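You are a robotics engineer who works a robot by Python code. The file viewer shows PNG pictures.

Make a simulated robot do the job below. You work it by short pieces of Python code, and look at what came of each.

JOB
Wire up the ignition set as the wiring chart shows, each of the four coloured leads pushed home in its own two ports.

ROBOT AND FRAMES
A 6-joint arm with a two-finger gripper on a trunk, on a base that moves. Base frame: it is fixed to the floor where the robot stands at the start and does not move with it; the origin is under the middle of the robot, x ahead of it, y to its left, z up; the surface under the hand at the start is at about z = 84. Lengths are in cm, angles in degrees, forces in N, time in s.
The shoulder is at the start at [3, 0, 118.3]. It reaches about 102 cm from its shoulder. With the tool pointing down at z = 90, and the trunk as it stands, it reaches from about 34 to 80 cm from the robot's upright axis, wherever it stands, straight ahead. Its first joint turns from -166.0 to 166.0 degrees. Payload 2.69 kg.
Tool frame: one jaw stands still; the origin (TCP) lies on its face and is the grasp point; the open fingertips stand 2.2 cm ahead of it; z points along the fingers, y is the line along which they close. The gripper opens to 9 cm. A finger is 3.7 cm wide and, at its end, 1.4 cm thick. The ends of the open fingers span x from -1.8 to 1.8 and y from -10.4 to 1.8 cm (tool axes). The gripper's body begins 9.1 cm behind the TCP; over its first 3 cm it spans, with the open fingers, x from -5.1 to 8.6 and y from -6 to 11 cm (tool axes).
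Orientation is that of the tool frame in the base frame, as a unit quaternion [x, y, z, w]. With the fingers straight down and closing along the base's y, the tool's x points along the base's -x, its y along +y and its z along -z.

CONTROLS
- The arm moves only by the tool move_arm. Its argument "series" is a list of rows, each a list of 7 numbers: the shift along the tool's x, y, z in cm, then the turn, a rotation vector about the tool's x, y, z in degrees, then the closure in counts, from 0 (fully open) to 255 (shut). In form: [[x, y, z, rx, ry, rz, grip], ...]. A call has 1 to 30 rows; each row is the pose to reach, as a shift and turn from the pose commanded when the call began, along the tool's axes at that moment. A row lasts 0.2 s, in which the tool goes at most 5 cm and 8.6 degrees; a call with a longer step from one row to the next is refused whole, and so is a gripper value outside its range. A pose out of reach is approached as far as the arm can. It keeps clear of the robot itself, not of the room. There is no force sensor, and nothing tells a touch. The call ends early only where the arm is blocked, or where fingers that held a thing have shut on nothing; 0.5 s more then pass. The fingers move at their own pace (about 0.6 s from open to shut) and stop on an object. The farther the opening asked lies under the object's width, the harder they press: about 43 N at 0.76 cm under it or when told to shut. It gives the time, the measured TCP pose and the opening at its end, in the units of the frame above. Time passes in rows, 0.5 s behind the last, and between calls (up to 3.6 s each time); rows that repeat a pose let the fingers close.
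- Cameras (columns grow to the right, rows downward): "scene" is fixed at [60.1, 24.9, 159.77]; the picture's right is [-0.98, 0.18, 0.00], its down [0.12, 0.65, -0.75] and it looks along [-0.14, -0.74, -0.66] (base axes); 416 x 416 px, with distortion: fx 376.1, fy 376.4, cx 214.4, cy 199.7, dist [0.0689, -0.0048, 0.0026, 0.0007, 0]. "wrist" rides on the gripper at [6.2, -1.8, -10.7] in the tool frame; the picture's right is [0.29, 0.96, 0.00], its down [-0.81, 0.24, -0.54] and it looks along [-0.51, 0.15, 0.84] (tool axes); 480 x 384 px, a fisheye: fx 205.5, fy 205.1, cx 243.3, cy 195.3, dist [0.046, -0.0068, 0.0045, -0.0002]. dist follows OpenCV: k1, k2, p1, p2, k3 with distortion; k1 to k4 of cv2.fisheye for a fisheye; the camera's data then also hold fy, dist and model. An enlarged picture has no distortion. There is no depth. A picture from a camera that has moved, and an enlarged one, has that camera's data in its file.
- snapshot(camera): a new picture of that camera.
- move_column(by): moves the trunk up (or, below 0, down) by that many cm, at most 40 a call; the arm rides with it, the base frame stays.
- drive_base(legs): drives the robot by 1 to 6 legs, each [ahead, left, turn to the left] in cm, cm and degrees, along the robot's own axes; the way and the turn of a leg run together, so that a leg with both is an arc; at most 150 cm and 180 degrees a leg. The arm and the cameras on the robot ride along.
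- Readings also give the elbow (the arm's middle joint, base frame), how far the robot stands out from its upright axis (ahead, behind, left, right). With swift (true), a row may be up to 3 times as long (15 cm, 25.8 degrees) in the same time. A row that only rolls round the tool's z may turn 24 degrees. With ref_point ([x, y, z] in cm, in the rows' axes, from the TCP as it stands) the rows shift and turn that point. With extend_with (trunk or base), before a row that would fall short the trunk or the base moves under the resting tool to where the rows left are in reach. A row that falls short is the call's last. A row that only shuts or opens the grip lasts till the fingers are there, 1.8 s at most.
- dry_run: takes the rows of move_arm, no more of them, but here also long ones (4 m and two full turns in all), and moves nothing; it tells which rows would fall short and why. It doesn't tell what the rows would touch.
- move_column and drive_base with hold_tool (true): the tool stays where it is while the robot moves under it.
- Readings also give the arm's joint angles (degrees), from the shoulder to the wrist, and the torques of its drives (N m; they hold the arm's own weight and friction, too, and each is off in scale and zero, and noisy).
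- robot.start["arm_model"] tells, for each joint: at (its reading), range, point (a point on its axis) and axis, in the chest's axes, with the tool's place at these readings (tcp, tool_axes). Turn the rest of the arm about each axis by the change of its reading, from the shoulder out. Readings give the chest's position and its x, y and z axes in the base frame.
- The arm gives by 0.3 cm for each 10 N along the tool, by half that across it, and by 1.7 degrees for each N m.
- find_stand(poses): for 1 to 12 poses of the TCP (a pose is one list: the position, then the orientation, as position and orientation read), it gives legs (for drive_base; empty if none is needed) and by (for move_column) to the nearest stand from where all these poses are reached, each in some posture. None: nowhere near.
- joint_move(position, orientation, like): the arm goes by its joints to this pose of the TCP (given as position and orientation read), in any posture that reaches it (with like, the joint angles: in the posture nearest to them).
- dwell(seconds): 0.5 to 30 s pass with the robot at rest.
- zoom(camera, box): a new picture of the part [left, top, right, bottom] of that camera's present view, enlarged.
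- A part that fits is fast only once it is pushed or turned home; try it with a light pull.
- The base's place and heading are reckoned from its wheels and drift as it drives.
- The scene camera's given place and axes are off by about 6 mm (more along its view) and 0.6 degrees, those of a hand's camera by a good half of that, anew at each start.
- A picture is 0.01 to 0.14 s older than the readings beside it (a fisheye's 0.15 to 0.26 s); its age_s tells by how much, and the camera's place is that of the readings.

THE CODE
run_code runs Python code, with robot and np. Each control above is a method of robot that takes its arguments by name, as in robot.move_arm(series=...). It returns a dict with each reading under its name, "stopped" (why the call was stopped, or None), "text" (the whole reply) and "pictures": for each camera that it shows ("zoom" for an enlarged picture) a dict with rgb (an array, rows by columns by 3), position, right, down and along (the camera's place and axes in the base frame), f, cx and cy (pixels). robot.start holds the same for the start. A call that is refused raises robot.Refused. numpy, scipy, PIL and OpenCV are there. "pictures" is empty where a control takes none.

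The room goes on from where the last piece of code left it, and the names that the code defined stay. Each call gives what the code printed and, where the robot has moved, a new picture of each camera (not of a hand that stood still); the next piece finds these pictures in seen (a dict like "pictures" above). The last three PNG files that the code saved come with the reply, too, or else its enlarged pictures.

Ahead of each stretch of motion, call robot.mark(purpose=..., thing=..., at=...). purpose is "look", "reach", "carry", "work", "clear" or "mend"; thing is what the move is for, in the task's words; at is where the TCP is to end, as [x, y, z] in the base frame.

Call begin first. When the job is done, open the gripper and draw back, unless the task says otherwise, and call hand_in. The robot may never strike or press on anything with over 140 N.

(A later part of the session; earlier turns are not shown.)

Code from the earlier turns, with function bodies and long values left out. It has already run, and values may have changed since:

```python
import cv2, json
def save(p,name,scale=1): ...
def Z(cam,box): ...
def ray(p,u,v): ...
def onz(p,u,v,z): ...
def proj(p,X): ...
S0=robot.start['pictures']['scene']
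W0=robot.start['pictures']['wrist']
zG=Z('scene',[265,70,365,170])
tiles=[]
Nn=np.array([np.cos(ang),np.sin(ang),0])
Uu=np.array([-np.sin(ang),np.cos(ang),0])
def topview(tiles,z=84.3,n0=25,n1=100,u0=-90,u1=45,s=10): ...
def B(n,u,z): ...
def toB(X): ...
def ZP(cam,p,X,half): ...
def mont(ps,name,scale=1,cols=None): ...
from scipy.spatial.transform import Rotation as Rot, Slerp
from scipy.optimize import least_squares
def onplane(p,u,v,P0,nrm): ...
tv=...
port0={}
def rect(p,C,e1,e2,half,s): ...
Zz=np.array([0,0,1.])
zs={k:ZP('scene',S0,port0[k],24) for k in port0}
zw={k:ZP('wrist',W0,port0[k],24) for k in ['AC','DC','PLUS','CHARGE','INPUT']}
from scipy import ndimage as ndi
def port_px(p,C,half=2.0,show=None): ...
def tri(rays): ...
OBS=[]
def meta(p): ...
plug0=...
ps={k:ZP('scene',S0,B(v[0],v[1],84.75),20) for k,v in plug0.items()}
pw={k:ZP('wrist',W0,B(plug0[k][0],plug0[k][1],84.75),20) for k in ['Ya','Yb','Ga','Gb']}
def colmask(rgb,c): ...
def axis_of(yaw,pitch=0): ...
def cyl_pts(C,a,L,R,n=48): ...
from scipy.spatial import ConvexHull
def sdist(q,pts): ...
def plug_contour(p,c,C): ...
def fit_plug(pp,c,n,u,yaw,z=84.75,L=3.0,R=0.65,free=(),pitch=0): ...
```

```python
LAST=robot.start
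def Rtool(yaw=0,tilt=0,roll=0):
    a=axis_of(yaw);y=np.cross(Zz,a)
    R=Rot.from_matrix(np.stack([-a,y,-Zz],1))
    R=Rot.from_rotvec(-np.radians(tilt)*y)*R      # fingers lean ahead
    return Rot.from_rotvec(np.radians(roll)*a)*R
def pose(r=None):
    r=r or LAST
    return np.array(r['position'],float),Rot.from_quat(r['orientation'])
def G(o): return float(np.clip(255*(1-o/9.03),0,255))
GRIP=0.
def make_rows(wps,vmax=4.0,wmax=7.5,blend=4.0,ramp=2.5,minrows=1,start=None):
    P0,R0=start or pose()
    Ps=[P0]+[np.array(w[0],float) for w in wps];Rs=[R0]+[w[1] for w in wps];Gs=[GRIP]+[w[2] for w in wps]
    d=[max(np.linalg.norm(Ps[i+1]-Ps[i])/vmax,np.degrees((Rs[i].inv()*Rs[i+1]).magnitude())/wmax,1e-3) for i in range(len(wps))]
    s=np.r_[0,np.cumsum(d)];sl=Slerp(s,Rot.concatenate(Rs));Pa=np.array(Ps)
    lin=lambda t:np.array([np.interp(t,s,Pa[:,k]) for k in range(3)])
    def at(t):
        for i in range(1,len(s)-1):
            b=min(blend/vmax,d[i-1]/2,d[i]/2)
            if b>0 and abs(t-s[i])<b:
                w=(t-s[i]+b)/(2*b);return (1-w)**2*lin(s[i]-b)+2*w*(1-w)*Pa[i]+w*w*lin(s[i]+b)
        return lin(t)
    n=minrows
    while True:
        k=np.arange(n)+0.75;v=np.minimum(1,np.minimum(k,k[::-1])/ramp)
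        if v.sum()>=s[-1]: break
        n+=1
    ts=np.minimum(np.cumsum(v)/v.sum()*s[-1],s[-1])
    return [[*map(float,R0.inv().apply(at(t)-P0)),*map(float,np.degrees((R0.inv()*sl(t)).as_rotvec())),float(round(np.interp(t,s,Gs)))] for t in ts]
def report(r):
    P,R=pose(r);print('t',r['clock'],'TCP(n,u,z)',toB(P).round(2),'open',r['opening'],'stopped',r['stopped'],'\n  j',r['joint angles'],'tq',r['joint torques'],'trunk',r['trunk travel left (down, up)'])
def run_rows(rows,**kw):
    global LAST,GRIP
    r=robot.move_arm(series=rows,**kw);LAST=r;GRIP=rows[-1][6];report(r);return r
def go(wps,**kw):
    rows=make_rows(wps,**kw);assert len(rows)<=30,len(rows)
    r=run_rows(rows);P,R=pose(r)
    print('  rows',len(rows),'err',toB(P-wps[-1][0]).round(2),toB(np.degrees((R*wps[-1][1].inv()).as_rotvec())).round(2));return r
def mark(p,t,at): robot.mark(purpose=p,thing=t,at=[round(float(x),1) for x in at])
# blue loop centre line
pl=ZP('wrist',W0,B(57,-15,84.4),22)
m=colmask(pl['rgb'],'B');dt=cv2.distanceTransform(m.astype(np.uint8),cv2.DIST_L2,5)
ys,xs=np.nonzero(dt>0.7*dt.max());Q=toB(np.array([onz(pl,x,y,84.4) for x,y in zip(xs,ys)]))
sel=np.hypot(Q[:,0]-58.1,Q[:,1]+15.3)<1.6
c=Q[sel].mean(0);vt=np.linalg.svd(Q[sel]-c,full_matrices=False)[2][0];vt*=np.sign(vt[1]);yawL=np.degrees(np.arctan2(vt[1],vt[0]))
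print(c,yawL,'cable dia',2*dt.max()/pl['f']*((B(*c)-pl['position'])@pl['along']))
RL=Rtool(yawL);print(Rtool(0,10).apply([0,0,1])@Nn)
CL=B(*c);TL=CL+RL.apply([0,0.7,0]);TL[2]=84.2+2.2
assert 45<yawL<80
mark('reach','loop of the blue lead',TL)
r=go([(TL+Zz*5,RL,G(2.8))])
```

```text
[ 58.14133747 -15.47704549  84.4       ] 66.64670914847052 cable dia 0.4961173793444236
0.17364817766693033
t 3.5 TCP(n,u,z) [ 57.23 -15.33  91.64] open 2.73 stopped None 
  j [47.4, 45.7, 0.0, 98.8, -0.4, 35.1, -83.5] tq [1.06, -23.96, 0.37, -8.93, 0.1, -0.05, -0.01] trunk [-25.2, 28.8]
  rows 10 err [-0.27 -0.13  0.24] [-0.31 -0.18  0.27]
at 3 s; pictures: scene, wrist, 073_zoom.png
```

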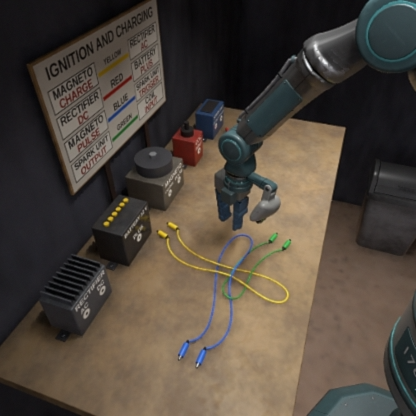

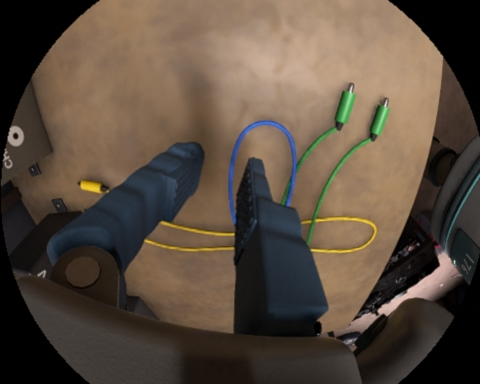

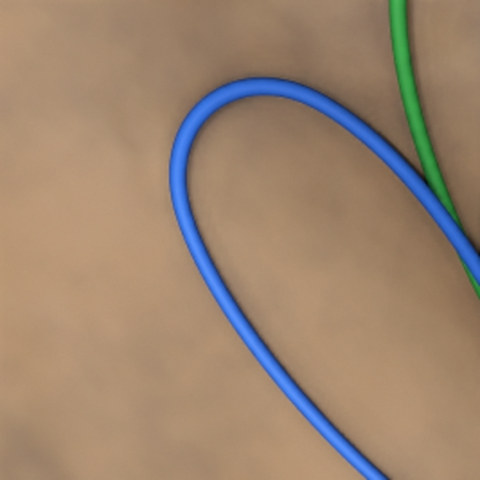

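```python
S1=seen['scene'];W1=seen['wrist']
sn=robot.snapshot(camera='wrist');print(sn['text']);print(LAST['text'])
P,R=pose()
print('cam in tool',R.inv().apply(W1['position']-P))
a=ZP('scene',S1,P+Zz*1.5,26);b=Z('wrist',[150,120,290,260])
mont([a,b],'a.png',2)
pw1={k:ZP('wrist',W1,B(plug0[k][0],plug0[k][1],84.8),36) for k in ['Yb','Ga','Gb']}
zc=ZP('wrist',W1,port0['CHARGE'],16)
def ov(p,pts,col=(255,255,255),hull=True,img=None):
    im=np.asarray(p['rgb']).astype(np.uint8).copy() if img is None else img
    q=proj(p,pts)
    if hull: q=q[ConvexHull(q).vertices]
    cv2.polylines(im,[np.round(q*16).astype(np.int32)],True,col,1,cv2.LINE_AA,4);return im
def ovplug(p,d,img=None):
    C=B(d['n'],d['u'],d['z']);a=axis_of(d['yaw'],d['pitch'])
    im=ov(p,cyl_pts(C,a,d['L'],d['R']),img=img)
    return ov(p,cyl_pts(C+a*(d['L']/2+0.55),a,1.1,0.27),(255,0,255),img=im)
ims=[]
for k in pw1:
    rs=[]
    for p in (ps[k],pw[k],pw1[k]):
        d=fit_plug([p],k[0],*plug0[k],z=84.85,L=2.7,R=0.62);d=fit_plug([p],k[0],d['n'],d['u'],d['yaw'],z=84.85,L=2.5,R=0.62,free=('L','R'));print(k,d)
        rs.append(ray(p,*proj(p,B(d['n'],d['u'],d['z']))[0]));ims.append(ovplug(p,d))
    X,e=tri(rs[1:]);print('  ww',toB(X).round(2),e);X,e=tri(rs);print('  all',toB(X).round(2),e)
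mont(ims,'b.png',1,3)
q,Pp,dia=port_px(zc,port0['CHARGE']);print(toB(Pp),dia)
OBS.append(dict(cam='wrist',p=meta(zc),q=q,name='CHARGE',stand=0))
```

```text
taken
clock: 3.5
position: [41.68, -42.11, 91.64]
orientation: [-0.314, 0.949, -0.003, -0.001]
opening: 2.73
joint angles: [47.4, 45.7, 0.0, 98.8, -0.4, 35.1, -83.5]
joint torques: [1.06, -23.96, 0.37, -8.93, 0.1, -0.05, -0.01]
elbow: [24.65, -23.3, 143.85]
joints allow a turn about the tool's z of: [250.0, -90.0]
trunk travel left (down, up): [-25.2, 28.8]
robot x, y, heading: [0.01, -0.1, -0.0]
stands out: [48.0, 27.0, 27.0, 49.6]
chest position: [0.18, -0.22, 118.23]
chest axes: [[1.0, 0.0, -0.0025], [0.0, 1.0, 0.0023], [0.0025, -0.0023, 1.0]]
cam in tool [  6.18011634  -1.89507387 -10.6072125 ]
Yb {'n': 75.277, 'u': -14.078, 'yaw': -17.946, 'z': 84.85, 'L': 2.602, 'R': 0.628, 'pitch': 0.0, 'res': 0.007}
Yb {'n': 75.387, 'u': -14.131, 'yaw': -18.109, 'z': 84.85, 'L': 2.536, 'R': 0.632, 'pitch': 0.0, 'res': 0.009}
Yb {'n': 75.178, 'u': -14.032, 'yaw': -17.829, 'z': 84.85, 'L': 2.536, 'R': 0.61, 'pitch': 0.0, 'res': 0.009}
  ww [ 75.21 -14.09  84.94] [0.095, 0.095]
  all [ 75.27 -14.07  84.86] [0.008, 0.099, 0.093]
Ga {'n': 47.861, 'u': -19.185, 'yaw': -106.122, 'z': 84.85, 'L': 2.455, 'R': 0.61, 'pitch': 0.0, 'res': 0.009}
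Ga {'n': 47.988, 'u': -18.976, 'yaw': -106.671, 'z': 84.85, 'L': 2.817, 'R': 0.607, 'pitch': 0.0, 'res': 0.006}
Ga {'n': 47.925, 'u': -18.903, 'yaw': -106.714, 'z': 84.85, 'L': 2.776, 'R': 0.579, 'pitch': 0.0, 'res': 0.005}
  ww [ 47.97 -18.94  84.96] [0.023, 0.023]
  all [ 47.93 -18.96  85.02] [0.098, 0.023, 0.08]
Gb {'n': 43.968, 'u': -18.039, 'yaw': -106.135, 'z': 84.85, 'L': 2.421, 'R': 0.613, 'pitch': 0.0, 'res': 0.009}
Gb {'n': 44.124, 'u': -17.827, 'yaw': -106.716, 'z': 84.85, 'L': 2.813, 'R': 0.605, 'pitch': 0.0, 'res': 0.005}
Gb {'n': 44.085, 'u': -17.742, 'yaw': -106.523, 'z': 84.85, 'L': 2.792, 'R': 0.558, 'pitch': 0.0, 'res': 0.006}
  ww [ 44.13 -17.79  84.92] [0.033, 0.033]
  all [ 44.07 -17.82  84.99] [0.131, 0.035, 0.105]
[ 80.         -22.82607979  88.41392256] 0.6939783160372076
at 3 s; pictures: a.png, b.png
```

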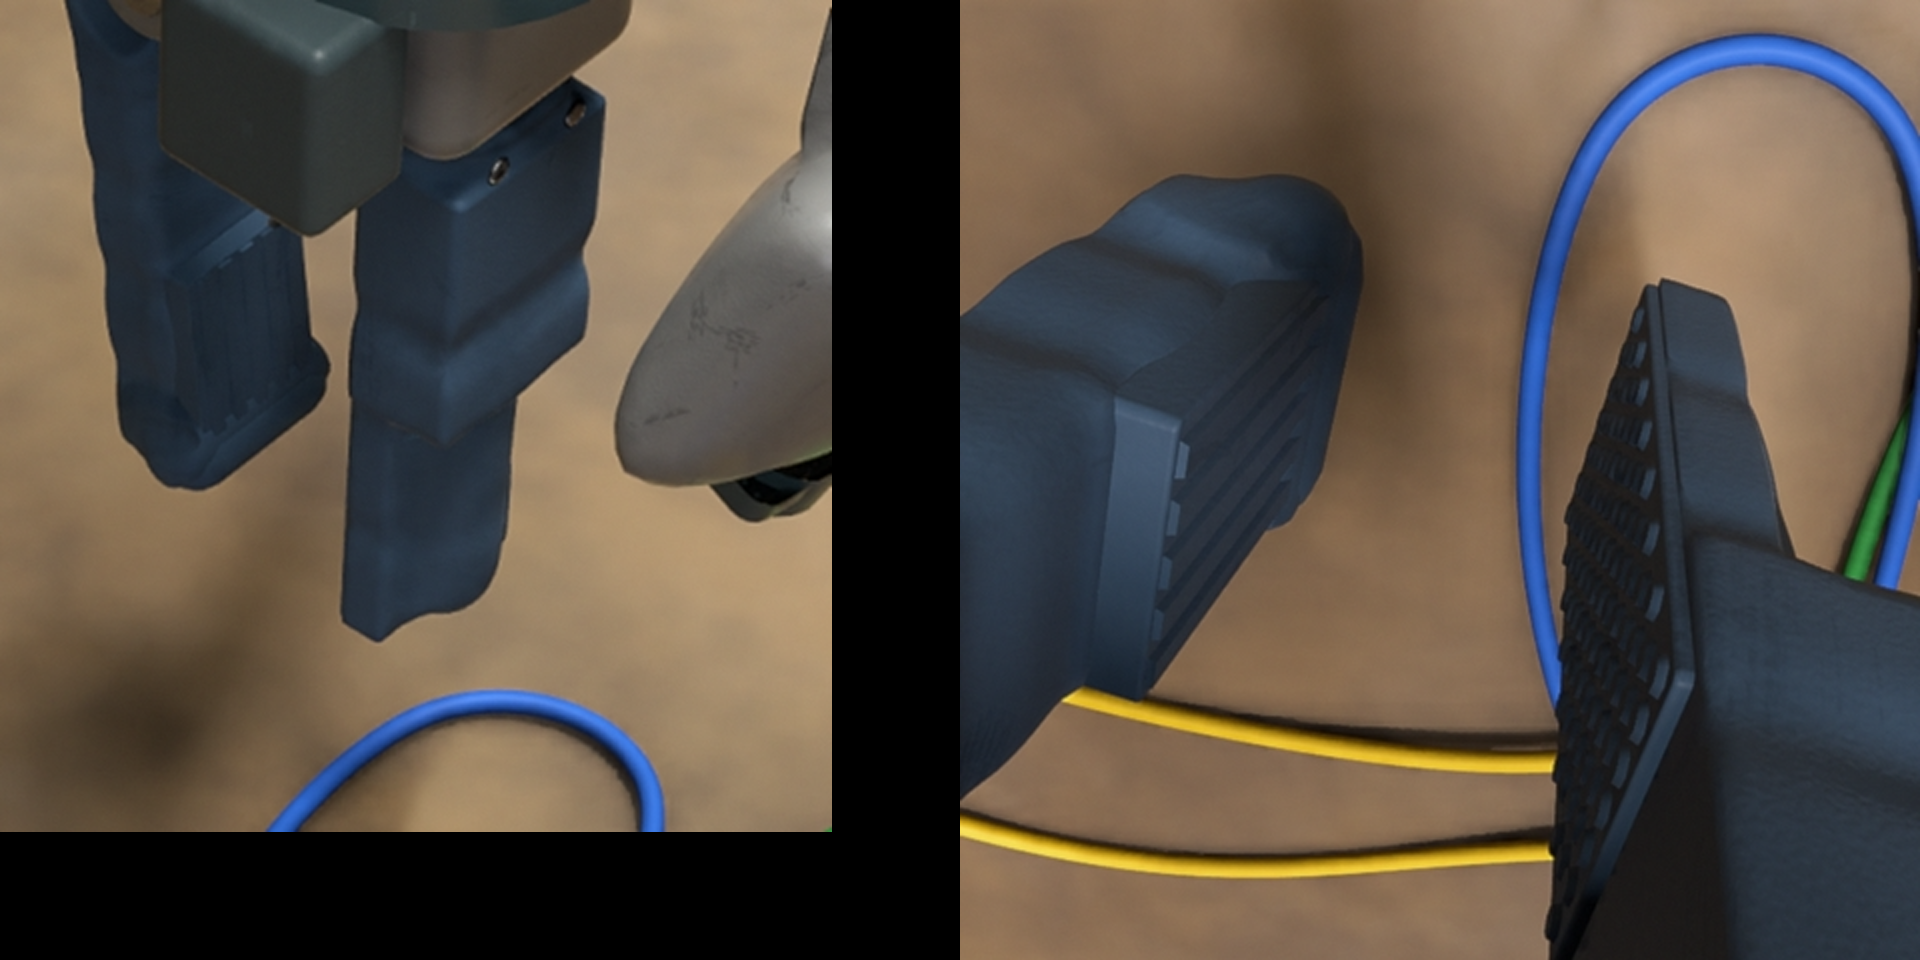

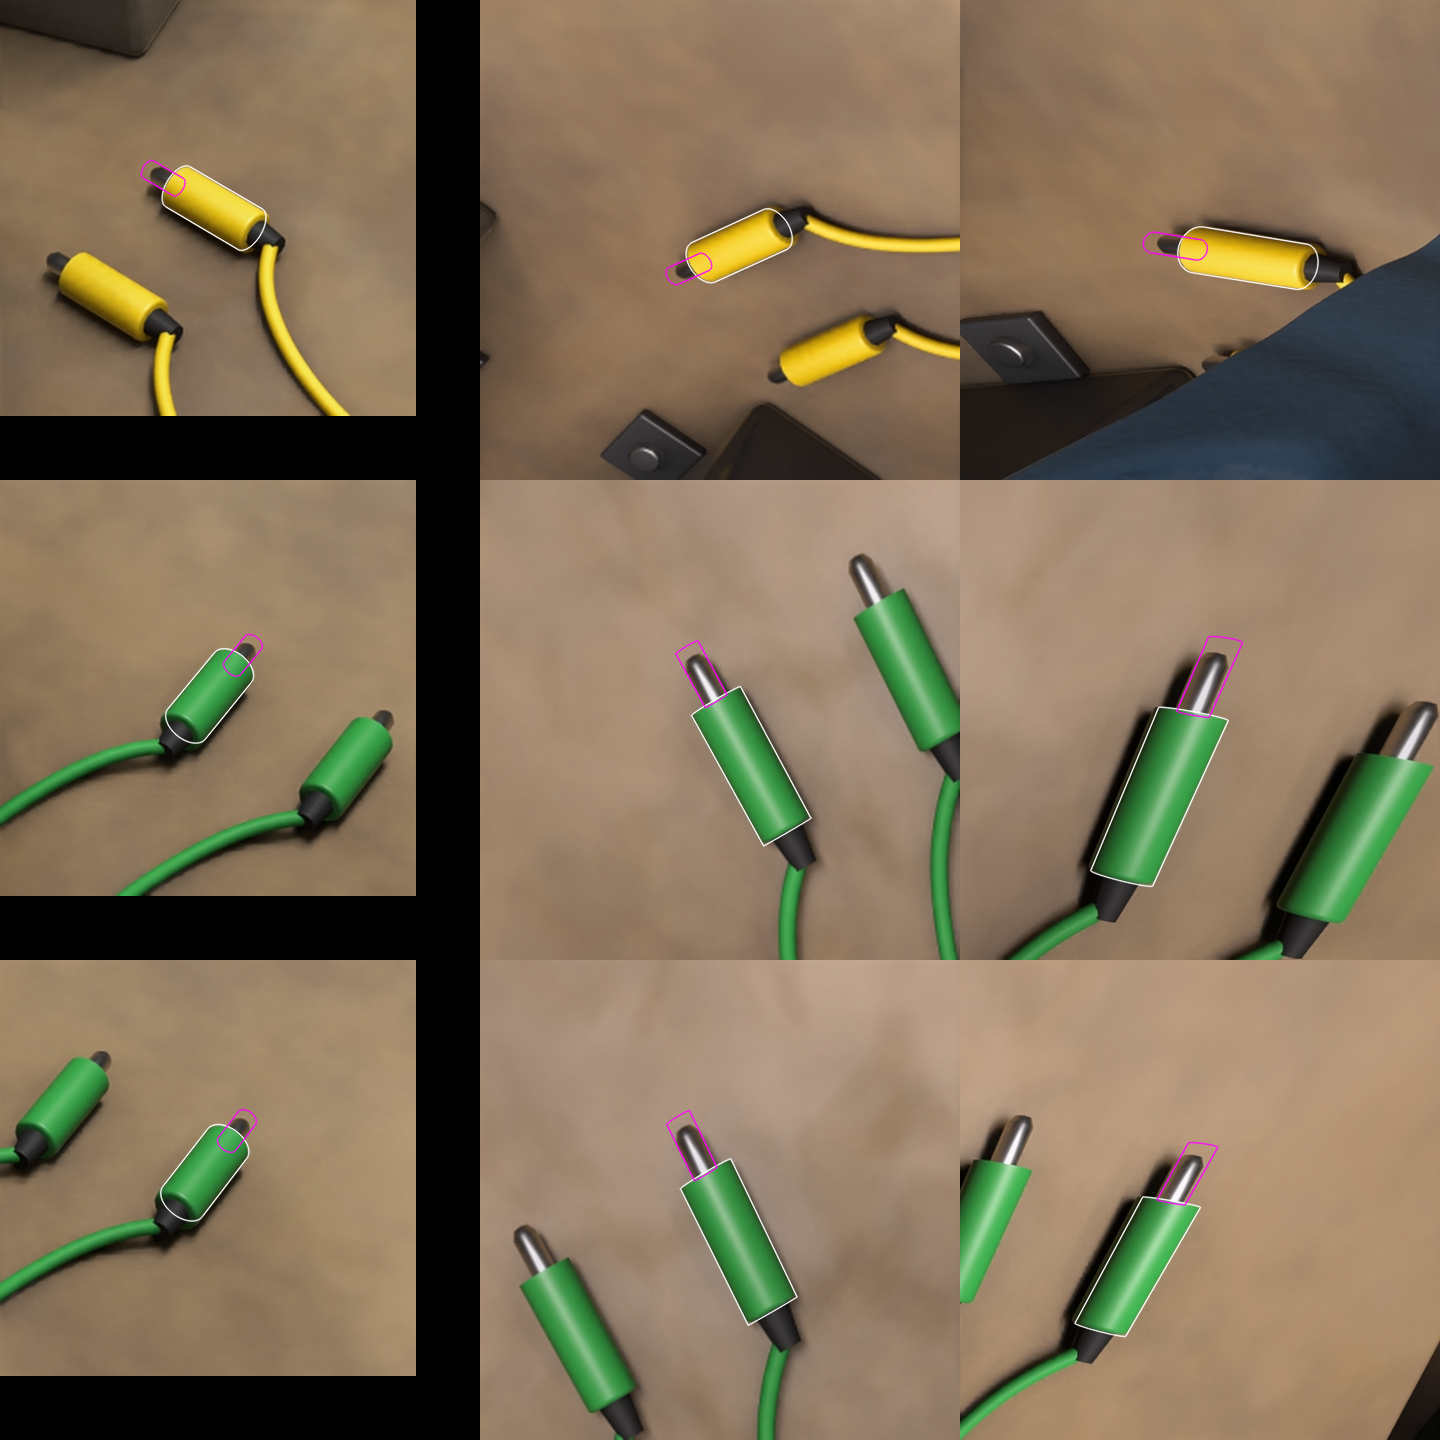

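```python
def toolview(tl,P,R,x,y0=-12,y1=4,z0=-10,z1=4,s=50):
    yy,zz=np.meshgrid(np.arange(y0,y1,1/s),np.arange(z0,z1,1/s))
    X=P+R.apply(np.stack([np.full(yy.size,x),yy.ravel(),zz.ravel()],1))
    out=np.zeros(yy.shape+(3,),np.uint8)
    for p in tl:
        q=proj(p,X).reshape(yy.shape+(2,)).astype(np.float32);H,Wd=p['rgb'].shape[:2]
        k=(q[...,0]>0)&(q[...,0]<Wd-1)&(q[...,1]>0)&(q[...,1]<H-1)
        out[k]=cv2.remap(np.asarray(p['rgb']).astype(np.uint8),q[...,0],q[...,1],cv2.INTER_CUBIC)[k]
    out=(255*(out/255.)**0.6).astype(np.uint8)
    for y in range(y0,y1):
        cv2.putText(out,str(y),((y-y0)*s,12),0,0.4,(255,255,0),1)
        for z in range(z0,z1): cv2.circle(out,((y-y0)*s,(z-z0)*s),1,(255,255,0),-1)
    for z in range(z0,z1): cv2.putText(out,str(z),(2,(z-z0)*s+4),0,0.4,(255,255,0),1)
    return out
b2=Z('wrist',[40,130,200,330])
P0_,R0_=pose(robot.start)
mont([toolview([W0],P0_,R0_,1.7),toolview([W1,b2,b],P,R,1.7)],'a.png')
mont([toolview([S0,zG],P0_,R0_,-1.7),toolview([S1,a],P,R,-1.7)],'b.png')
```

```text
at 3 s; pictures: a.png, b.png
```

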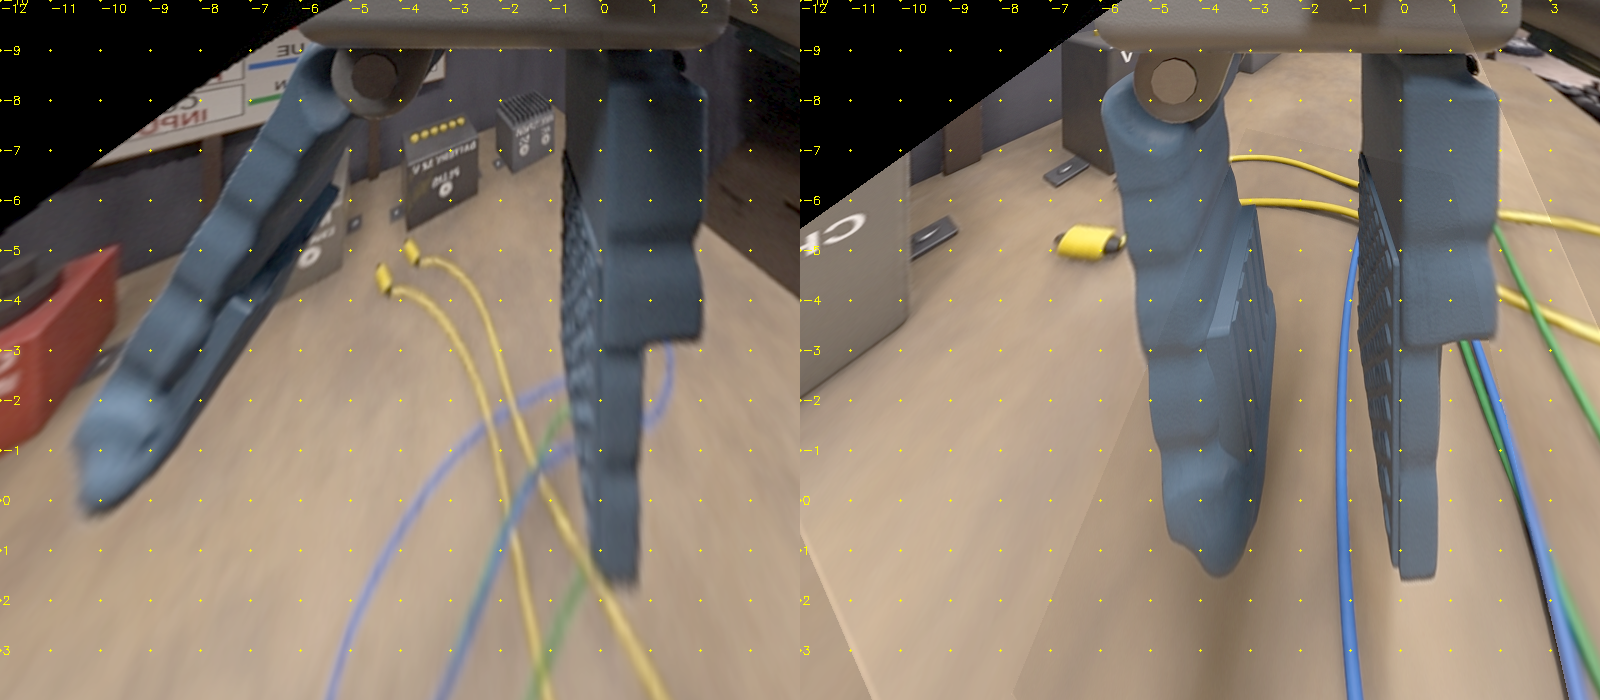

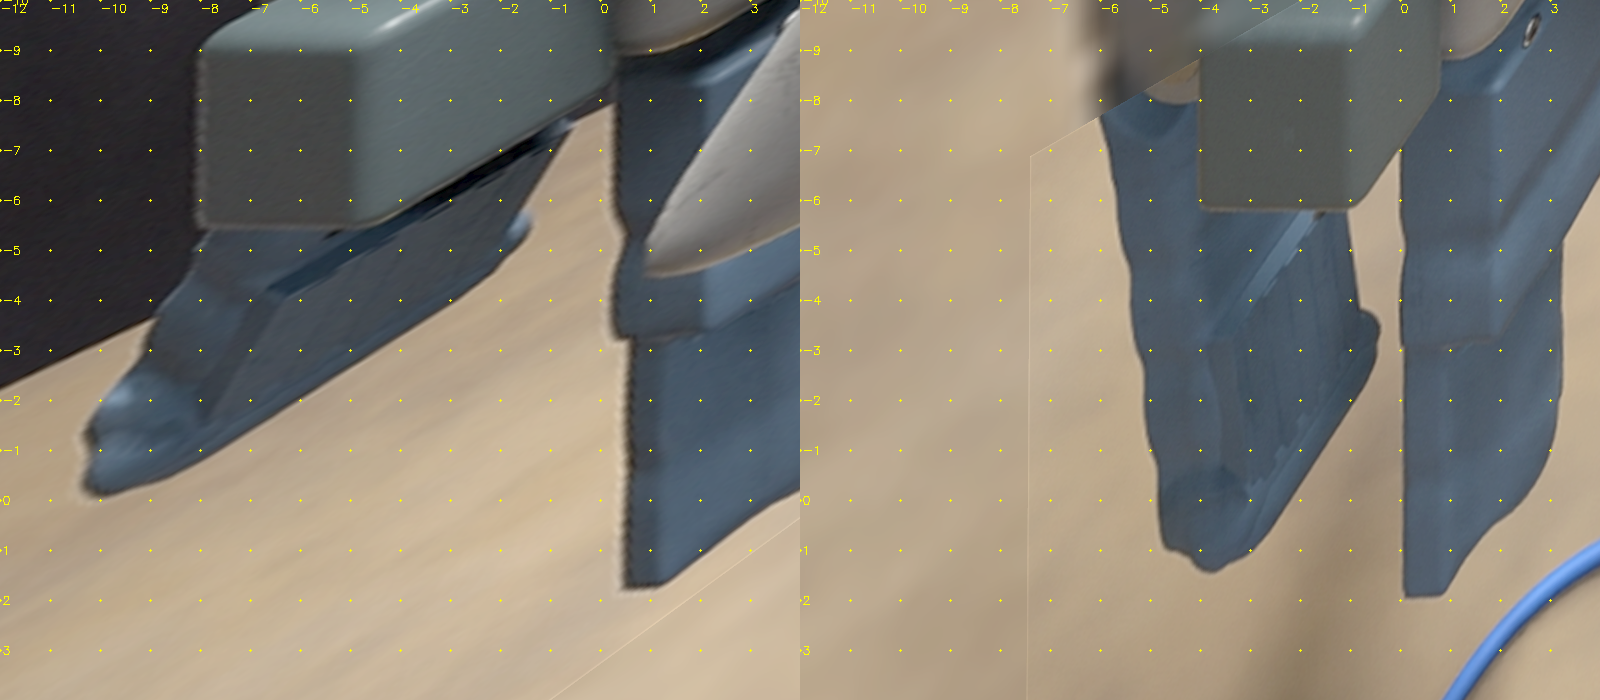

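```python
P1,R1=pose()
zG1=ZP('scene',S1,P1+Zz*9+R1.apply([0,3,0]),42)
def ttool(q0,q1):
    o0,d0=ray(zG,*q0);o1,d1=ray(zG1,*q1)
    X,e=tri([(R0_.inv().apply(o0-P0_),R0_.inv().apply(d0)),(R1.inv().apply(o1-P1),R1.inv().apply(d1))]);return X.round(2),e
def boxpts(lo,hi): return np.array([[x,y,z] for x in (lo[0],hi[0]) for y in (lo[1],hi[1]) for z in (lo[2],hi[2])],float)
def drawbox(im,p,X,col,s=1):
    q=proj(p,X)*s+(s-1)/2
    for i in range(8):
        for b_ in (1,2,4):
            if not i&b_: cv2.line(im,tuple(int(v) for v in q[i]),tuple(int(v) for v in q[i|b_]),col,1,cv2.LINE_AA)
ims=[]
for p,P_,R_ in ((zG,P0_,R0_),(zG1,P1,R1)):
    im=cv2.resize(np.asarray(p['rgb']).astype(np.uint8),None,fx=2,fy=2,interpolation=cv2.INTER_CUBIC)
    drawbox(im,p,P_+R_.apply(boxpts([-5.1,-6,-12.1],[8.6,11,-9.1])),(255,255,0),2);ims.append(im)
mont(ims,'a.png')
# front view of the units
s=10;uu,zz=np.meshgrid(np.arange(30,-85,-1/s),np.arange(108,82,-1/s))
X=79.9*Nn+uu[...,None]*Uu+zz[...,None]*Zz;out=np.zeros(X.shape,np.uint8)
for p in tiles:
    q=proj(p,X.reshape(-1,3)).reshape(X.shape[:2]+(2,)).astype(np.float32);k=(q.min(2)>1)&(q.max(2)<414)
    out[k]=cv2.remap(np.asarray(p['rgb']).astype(np.uint8),q[...,0],q[...,1],cv2.INTER_LINEAR)[k]
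for z in range(84,108,2):
    cv2.putText(out,str(z),(0,int((108-z)*s)+4),0,0.4,(255,255,0),1)
    for u in range(-80,30,5): cv2.circle(out,(int((30-u)*s),int((108-z)*s)),1,(255,255,0),-1)
mont([out],'b.png',1.5)
```

```text
at 3 s; pictures: a.png, b.png
```

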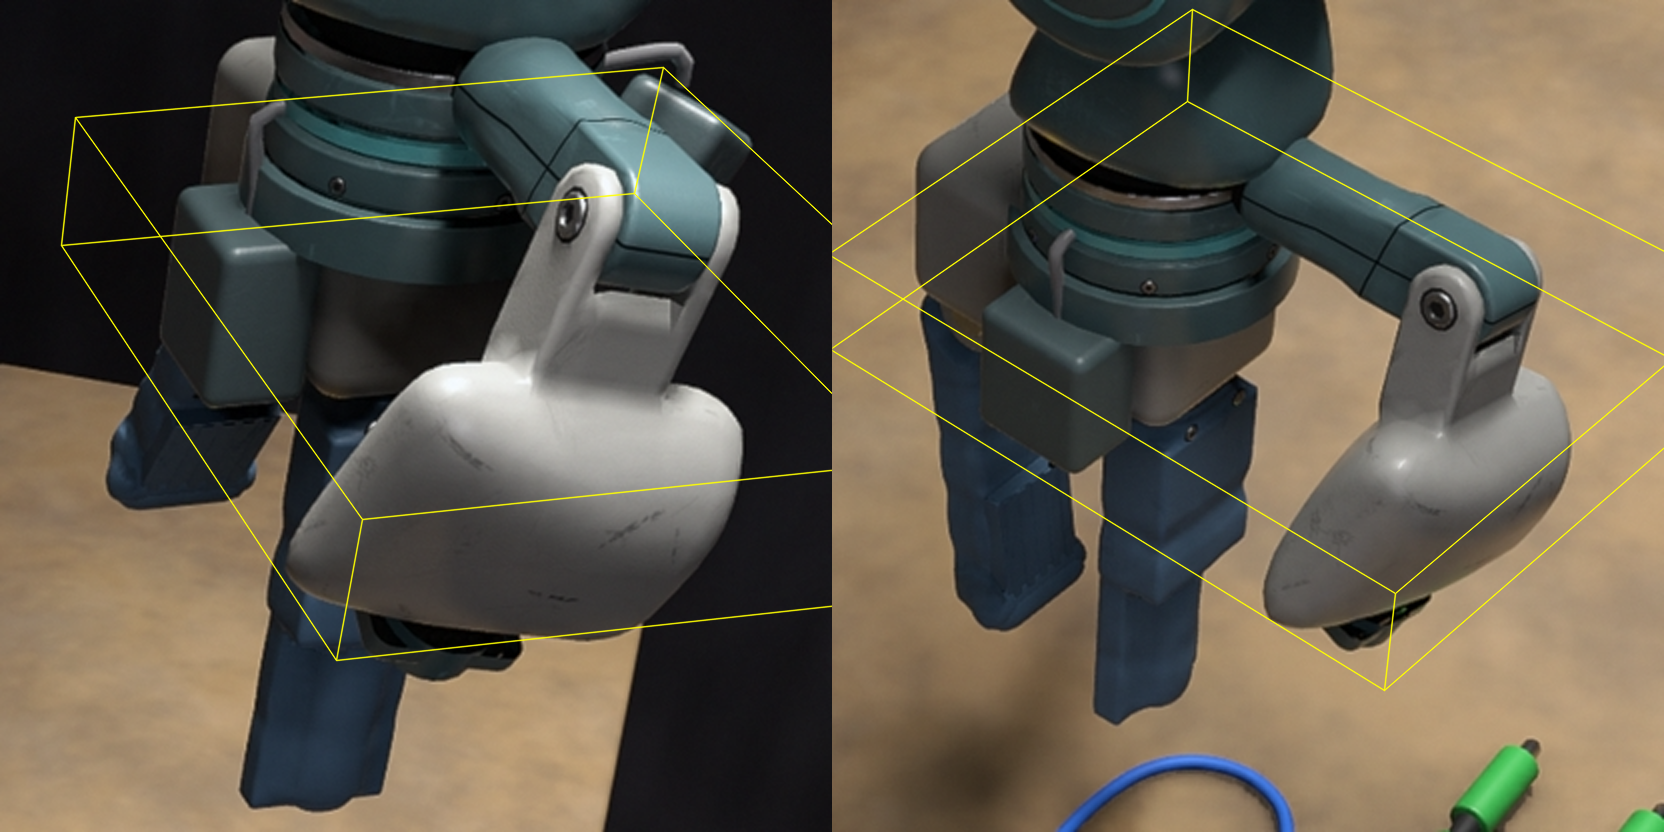

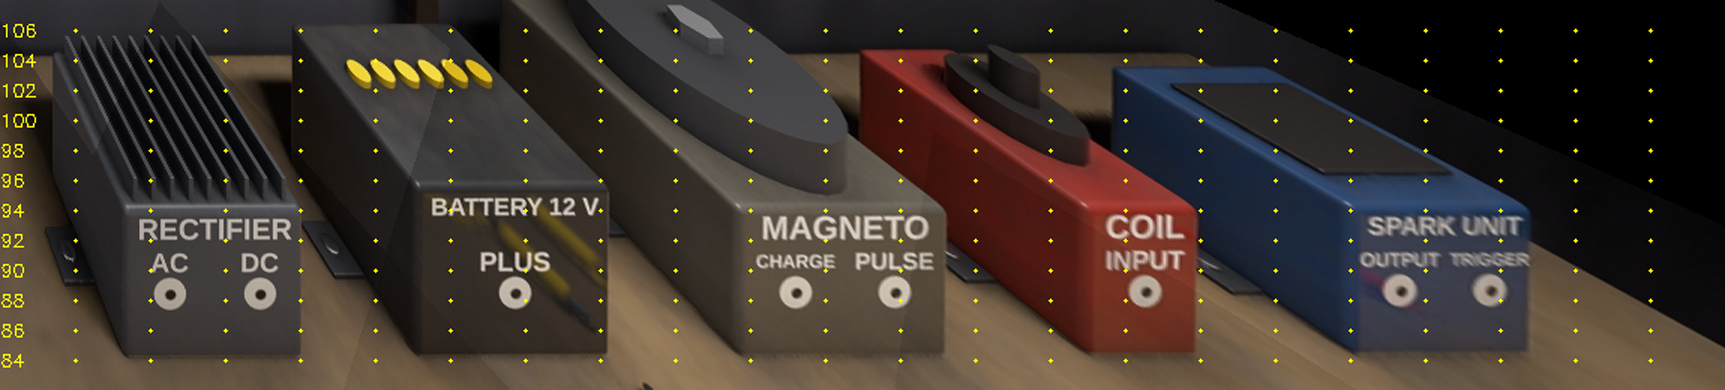

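```python
T=B(56.3,-15.0,86.45)
mark('reach','loop of the blue lead',T)
r=go([(T,RL,G(1.7))],vmax=2.0)
```

```text
t 4.7 TCP(n,u,z) [ 56.51 -14.91  86.29] open 1.64 stopped None 
  j [47.4, 50.8, 0.0, 99.1, 0.3, 30.3, -83.7] tq [0.98, -25.69, -0.01, -8.08, 0.19, -0.11, -0.01] trunk [-25.2, 28.8]
  rows 5 err [ 0.21  0.09 -0.16] [ 0.23  0.26 -0.46]
at 5 s; pictures: scene, wrist
```

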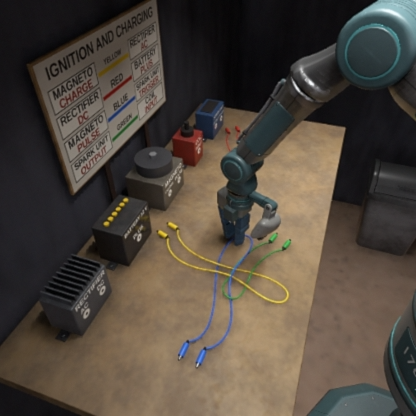

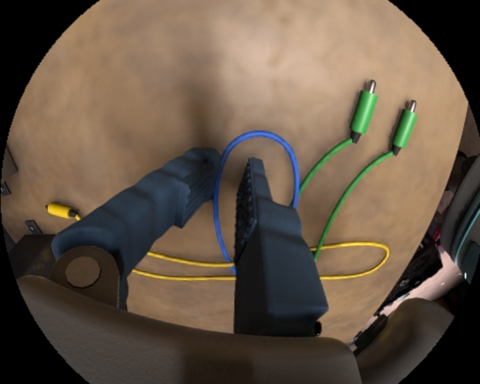

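```python
W2=seen['wrist'];S2=seen['scene'];P2,R2=pose();print(LAST['text'])
def camR(p): return np.stack([p['right'],p['down'],p['along']],1)
for W_,P_,R_ in ((W0,P0_,R0_),(W1,P1,R1),(W2,P2,R2)):
    print(R_.inv().apply(W_['position']-P_).round(3),(R_.inv().as_matrix()@camR(W_)).T.round(4).tolist())
a2=ZP('scene',S2,P2,18);b3=Z('wrist',[170,120,290,240])
mont([a2,b3],'a.png',2)
mont([toolview([W2,b3],P2,R2,1.7,y0=-7),toolview([S2,a2],P2,R2,-1.7,y0=-7)],'b.png',1.3)
def fit_plug(pp,c,n,u,yaw,z=84.9,L=2.8,R=0.6,free=(),pitch=0):
    base=dict(n=n,u=u,yaw=yaw,z=z,L=L,R=R,pitch=pitch);keys=['n','u','yaw']+list(free)
    cs=[plug_contour(p,c,B(n,u,z)) for p in pp]
    c0=toB(onz(pp[0],*cs[0][0].mean(0),z));base['n'],base['u']=c0[0],c0[1]
    def f(x):
        d=dict(base);d.update(zip(keys,x))
        P=cyl_pts(B(d['n'],d['u'],d['z']),axis_of(d['yaw'],d['pitch']),d['L'],d['R'])
        return np.concatenate([(sdist(proj(p,P),pts)+0.5)/sc for p,(pts,sc) in zip(pp,cs)])
    xs=[20 if k in('yaw','pitch') else 1 for k in keys]
    r=least_squares(f,[base[k] for k in keys],loss='soft_l1',f_scale=0.1,x_scale=xs)
    d=dict(base);d.update(zip(keys,r.x));a=axis_of(d['yaw'],d['pitch'])
    cone=cyl_pts(B(d['n'],d['u'],d['z'])-a*1.7,a,1.0,0.4)
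    cs2=[]
    for p,(pts,sc) in zip(pp,cs):
        v=p['position']-B(d['n'],d['u'],d['z']);v/=np.linalg.norm(v)
        cs2.append((pts[sdist(proj(p,cone),pts)>0],sc) if v@a<0 else (pts[sdist(proj(p,cyl_pts(B(d['n'],d['u'],d['z'])+a*1.75,a,1.1,0.32)),pts)>0],sc))
    cs=cs2
    r=least_squares(f,r.x,loss='soft_l1',f_scale=0.03,x_scale=xs)
    r=least_squares(f,r.x,loss='cauchy',f_scale=0.03,x_scale=xs)
    base.update(zip(keys,r.x));base['res']=np.median(abs(r.fun))
    return {k:round(float(v),3) for k,v in base.items()}
pw2={k:ZP('wrist',W2,B(plug0[k][0],plug0[k][1],84.8),42) for k in ['Yb','Ga','Gb']}
for k in ['Ya','Yb','Ga','Gb']:
    rs=[]
    for cam,D in (('scene',ps),('wrist',pw),('wrist',pw1),('wrist',pw2)):
        if k not in D: continue
        p=D[k];d=fit_plug([p],k[0],*plug0[k],z=84.85,free=('R',));print(k,d)
        q=proj(p,B(d['n'],d['u'],d['z']))[0];rs.append(ray(p,*q));OBS.append(dict(cam=cam,p=meta(p),q=q,name=k+'0',stand=0))
    if len(rs)>2: X,e=tri(rs[1:]);print('  ww',toB(X).round(2),e);X,e=tri(rs[2:]);print('  w12',toB(X).round(2),e)
```

```text
clock: 4.7
position: [41.27, -41.39, 86.29]
orientation: [-0.308, 0.951, 0.003, 0.0]
opening: 1.64
joint angles: [47.4, 50.8, 0.0, 99.1, 0.3, 30.3, -83.7]
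joint torques: [0.98, -25.69, -0.01, -8.08, 0.19, -0.11, -0.01]
elbow: [26.2, -24.72, 140.72]
joints allow a turn about the tool's z of: [250.0, -90.0]
trunk travel left (down, up): [-25.2, 28.8]
robot x, y, heading: [0.01, -0.1, -0.0]
stands out: [47.5, 27.0, 27.0, 49.0]
chest position: [0.2, -0.24, 118.23]
chest axes: [[1.0, 0.0, -0.0026], [0.0, 1.0, 0.0024], [0.0026, -0.0024, 1.0]]
[  6.281  -1.847 -10.735] [[0.2894, 0.9572, 0.0026], [-0.8079, 0.2456, -0.5357], [-0.5135, 0.1529, 0.8444]]
[  6.18   -1.895 -10.607] [[0.2864, 0.9581, -0.0002], [-0.8093, 0.2419, -0.5353], [-0.5128, 0.1534, 0.8447]]
[  6.321  -1.707 -10.722] [[0.2874, 0.9579, -0.0015], [-0.8083, 0.2416, -0.5369], [-0.5139, 0.1555, 0.8436]]
Ya {'n': 76.397, 'u': -10.218, 'yaw': -18.177, 'z': 84.85, 'L': 2.8, 'R': 0.632, 'pitch': 0.0, 'res': 0.006}
Ya {'n': 76.509, 'u': -10.276, 'yaw': -18.183, 'z': 84.85, 'L': 2.8, 'R': 0.628, 'pitch': 0.0, 'res': 0.009}
Yb {'n': 75.186, 'u': -14.048, 'yaw': -18.002, 'z': 84.85, 'L': 2.8, 'R': 0.626, 'pitch': 0.0, 'res': 0.007}
Yb {'n': 75.265, 'u': -14.09, 'yaw': -18.116, 'z': 84.85, 'L': 2.8, 'R': 0.63, 'pitch': 0.0, 'res': 0.007}
Yb {'n': 75.055, 'u': -13.993, 'yaw': -17.795, 'z': 84.85, 'L': 2.8, 'R': 0.609, 'pitch': 0.0, 'res': 0.008}
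Yb {'n': 74.326, 'u': -14.207, 'yaw': -18.045, 'z': 84.85, 'L': 2.8, 'R': 0.582, 'pitch': 0.0, 'res': 0.01}
  ww [ 75.54 -13.88  84.31] [0.232, 0.12, 0.22]
  w12 [ 76.64 -13.33  83.36] [0.01, 0.01]
Ga {'n': 47.907, 'u': -19.023, 'yaw': -106.075, 'z': 84.85, 'L': 2.8, 'R': 0.607, 'pitch': 0.0, 'res': 0.007}
Ga {'n': 47.986, 'u': -18.984, 'yaw': -106.684, 'z': 84.85, 'L': 2.8, 'R': 0.607, 'pitch': 0.0, 'res': 0.005}
Ga {'n': 47.924, 'u': -18.907, 'yaw': -106.717, 'z': 84.85, 'L': 2.8, 'R': 0.578, 'pitch': 0.0, 'res': 0.005}
Ga {'n': 48.074, 'u': -18.979, 'yaw': -106.796, 'z': 84.85, 'L': 2.8, 'R': 0.55, 'pitch': 0.0, 'res': 0.005}
  ww [ 47.99 -18.95  84.84] [0.029, 0.077, 0.065]
  w12 [ 47.32 -18.72  83.62] [0.011, 0.011]
Gb {'n': 44.019, 'u': -17.861, 'yaw': -106.065, 'z': 84.85, 'L': 2.8, 'R': 0.611, 'pitch': 0.0, 'res': 0.008}
Gb {'n': 44.122, 'u': -17.835, 'yaw': -106.716, 'z': 84.85, 'L': 2.8, 'R': 0.605, 'pitch': 0.0, 'res': 0.005}
Gb {'n': 44.084, 'u': -17.744, 'yaw': -106.505, 'z': 84.85, 'L': 2.8, 'R': 0.557, 'pitch': 0.0, 'res': 0.006}
Gb {'n': 44.371, 'u': -17.848, 'yaw': -106.306, 'z': 84.85, 'L': 2.8, 'R': 0.528, 'pitch': 0.0, 'res': 0.007}
  ww [ 44.13 -17.79  84.74] [0.049, 0.115, 0.101]
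  w12 [ 43.11 -17.44  83.48] [0.006, 0.006]
at 5 s; pictures: a.png, b.png
```

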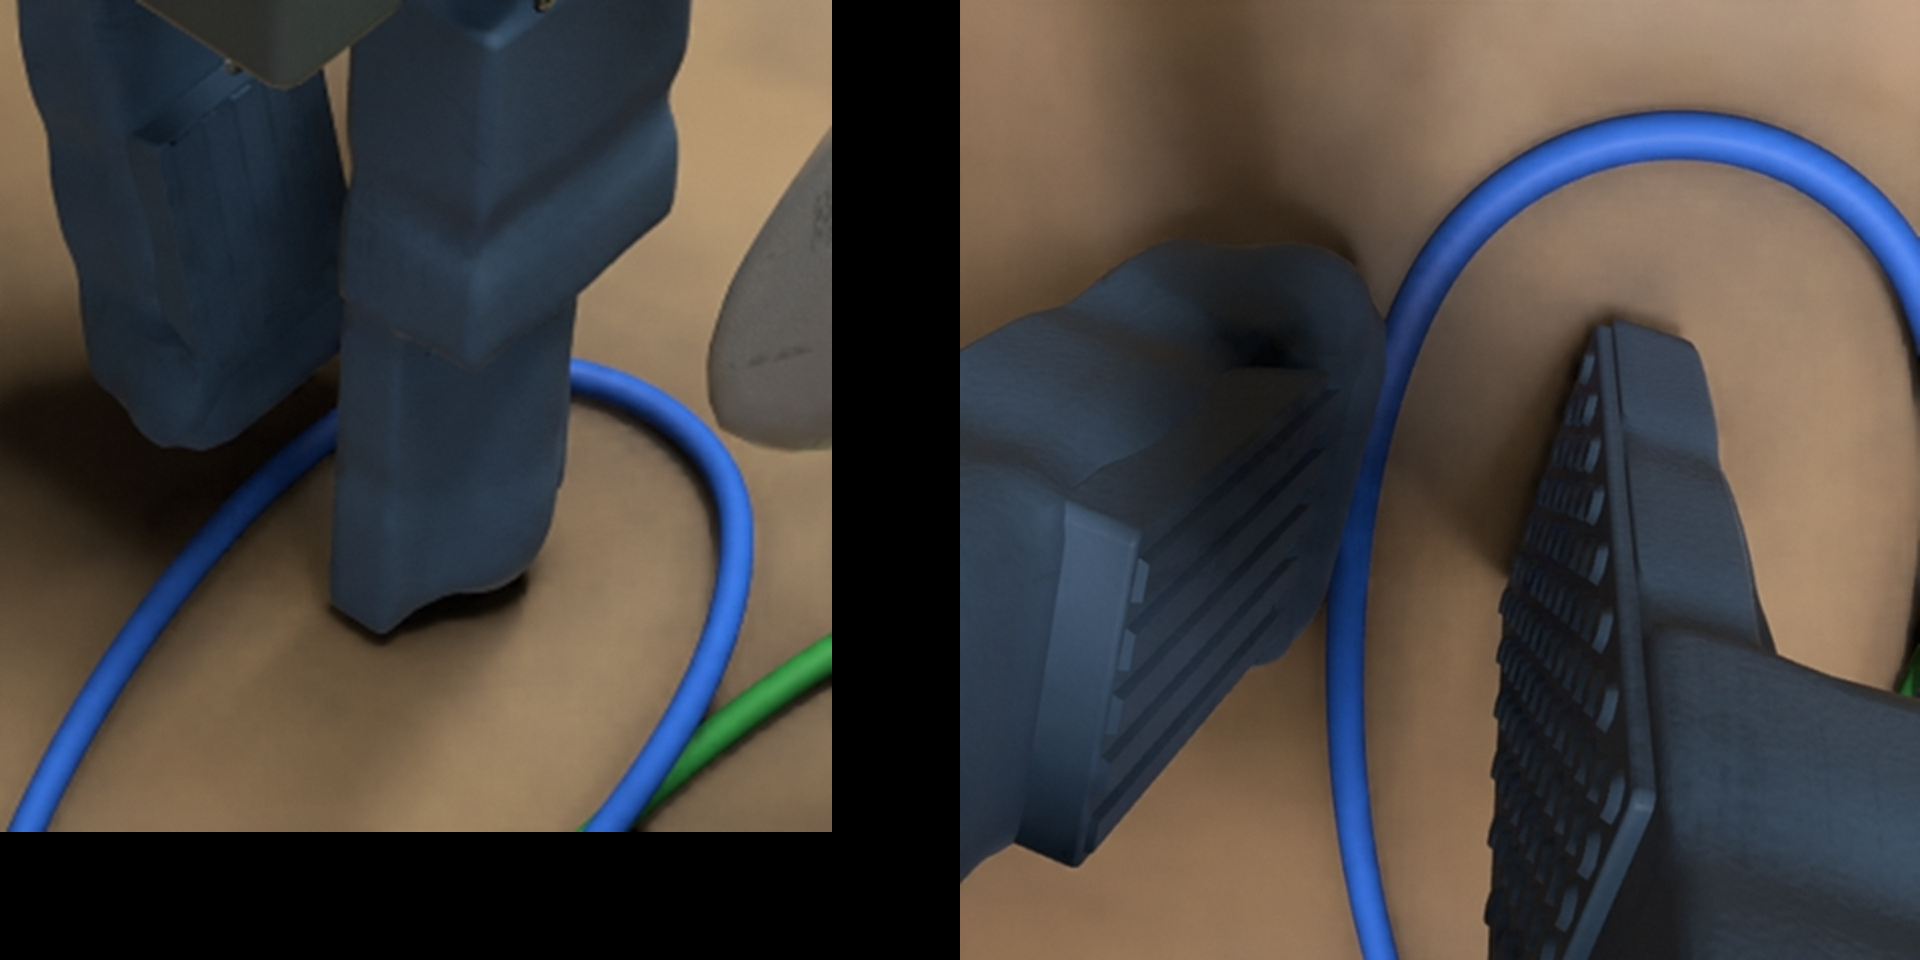

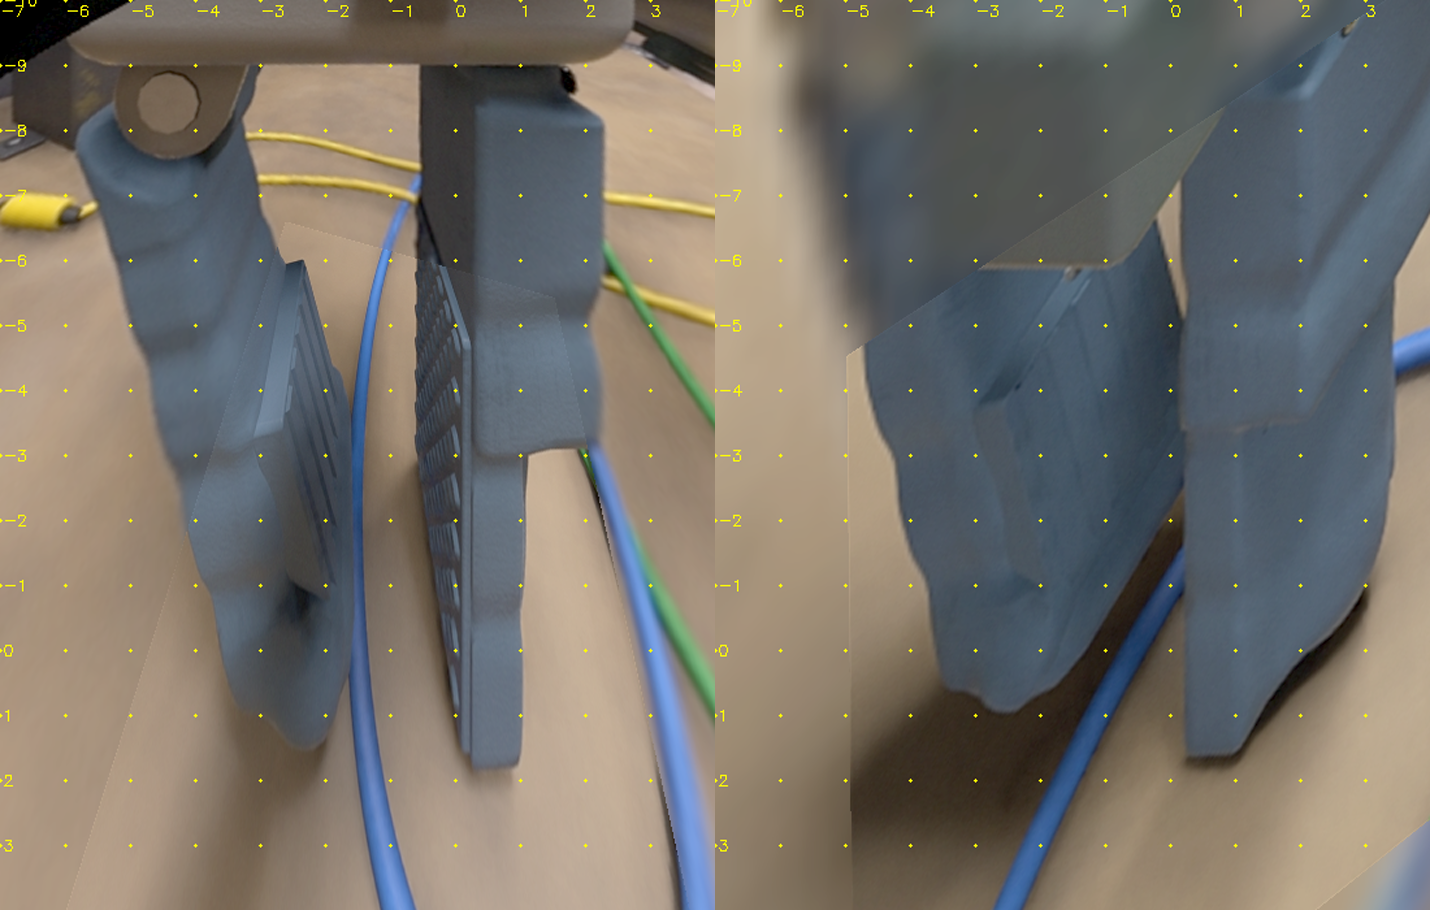

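```python
CMD=[TL+Zz*5+(RL*R1.inv()).apply(T-P1), RL*R1.inv()*RL]
print(toB(CMD[0]))
LOG=[dict(cmd=(P0_,R0_),r=robot.start),dict(cmd=(TL+Zz*5,RL),r=sn),dict(cmd=tuple(CMD),r=LAST)]
def go(wps,**kw):
    global CMD
    rows=make_rows(wps,start=tuple(CMD),**kw);assert len(rows)<=30,len(rows)
    r=run_rows(rows);P,R=pose(r)
    CMD=[np.array(wps[-1][0],float),wps[-1][1]]
    LOG.append(dict(cmd=tuple(CMD),r=r))
    print('  rows',len(rows),'err',toB(P-CMD[0]).round(2),toB(np.degrees((R*CMD[1].inv()).as_rotvec())).round(2))
    if r['stopped']: print(r['text'])
    return r
zd=86.05
mark('work','loop of the blue lead',B(56.5,-51,zd))
r=go([(B(56.5,-15.8,zd),RL,GRIP),(B(56.5,-40,zd),RL,GRIP)],vmax=2.0,blend=0.5)
```

```text
[ 56.5518915  -14.83785918  86.21486653]
t 8.2 TCP(n,u,z) [ 56.42 -40.1   86.46] open 1.64 stopped None 
  j [68.0, 62.4, 0.0, 71.4, 0.3, 45.8, -104.7] tq [0.29, -29.53, -0.14, -9.97, 0.01, -0.14, -0.01] trunk [-25.2, 28.8]
  rows 15 err [-0.08 -0.1   0.41] [ 0.1  -0.24  0.12]
at 8 s; pictures: scene, wrist
```

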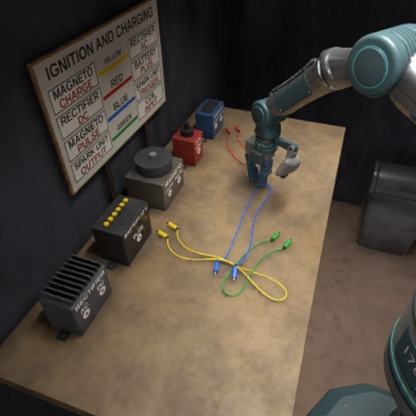

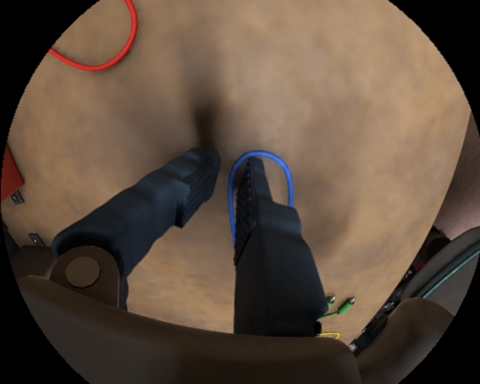

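```python
a=ZP('scene',S0,B(55,-7,84.5),22);b=ZP('scene',S0,B(55,-7,84.5),55);c=ZP('scene',S0,CMD[0],18)
mont([a,b],'a.png',2);mont([c,Z('wrist',[200,130,300,230])],'b.png',1.5)
print(LAST['text'])
```

```text
clock: 8.2
position: [28.48, -63.09, 86.46]
orientation: [-0.313, 0.95, -0.001, 0.002]
opening: 1.64
joint angles: [68.0, 62.4, 0.0, 71.4, 0.3, 45.8, -104.7]
joint torques: [0.29, -29.53, -0.14, -9.97, 0.01, -0.14, -0.01]
elbow: [17.08, -35.28, 133.72]
joints allow a turn about the tool's z of: [270.0, -60.0]
trunk travel left (down, up): [-25.2, 28.8]
robot x, y, heading: [0.01, -0.1, -0.0]
stands out: [34.0, 27.0, 27.0, 70.5]
chest position: [0.13, -0.36, 118.3]
chest axes: [[1.0, 0.0, -0.0018], [0.0, 1.0, 0.0035], [0.0018, -0.0035, 1.0]]
at 8 s; pictures: a.png, b.png
```

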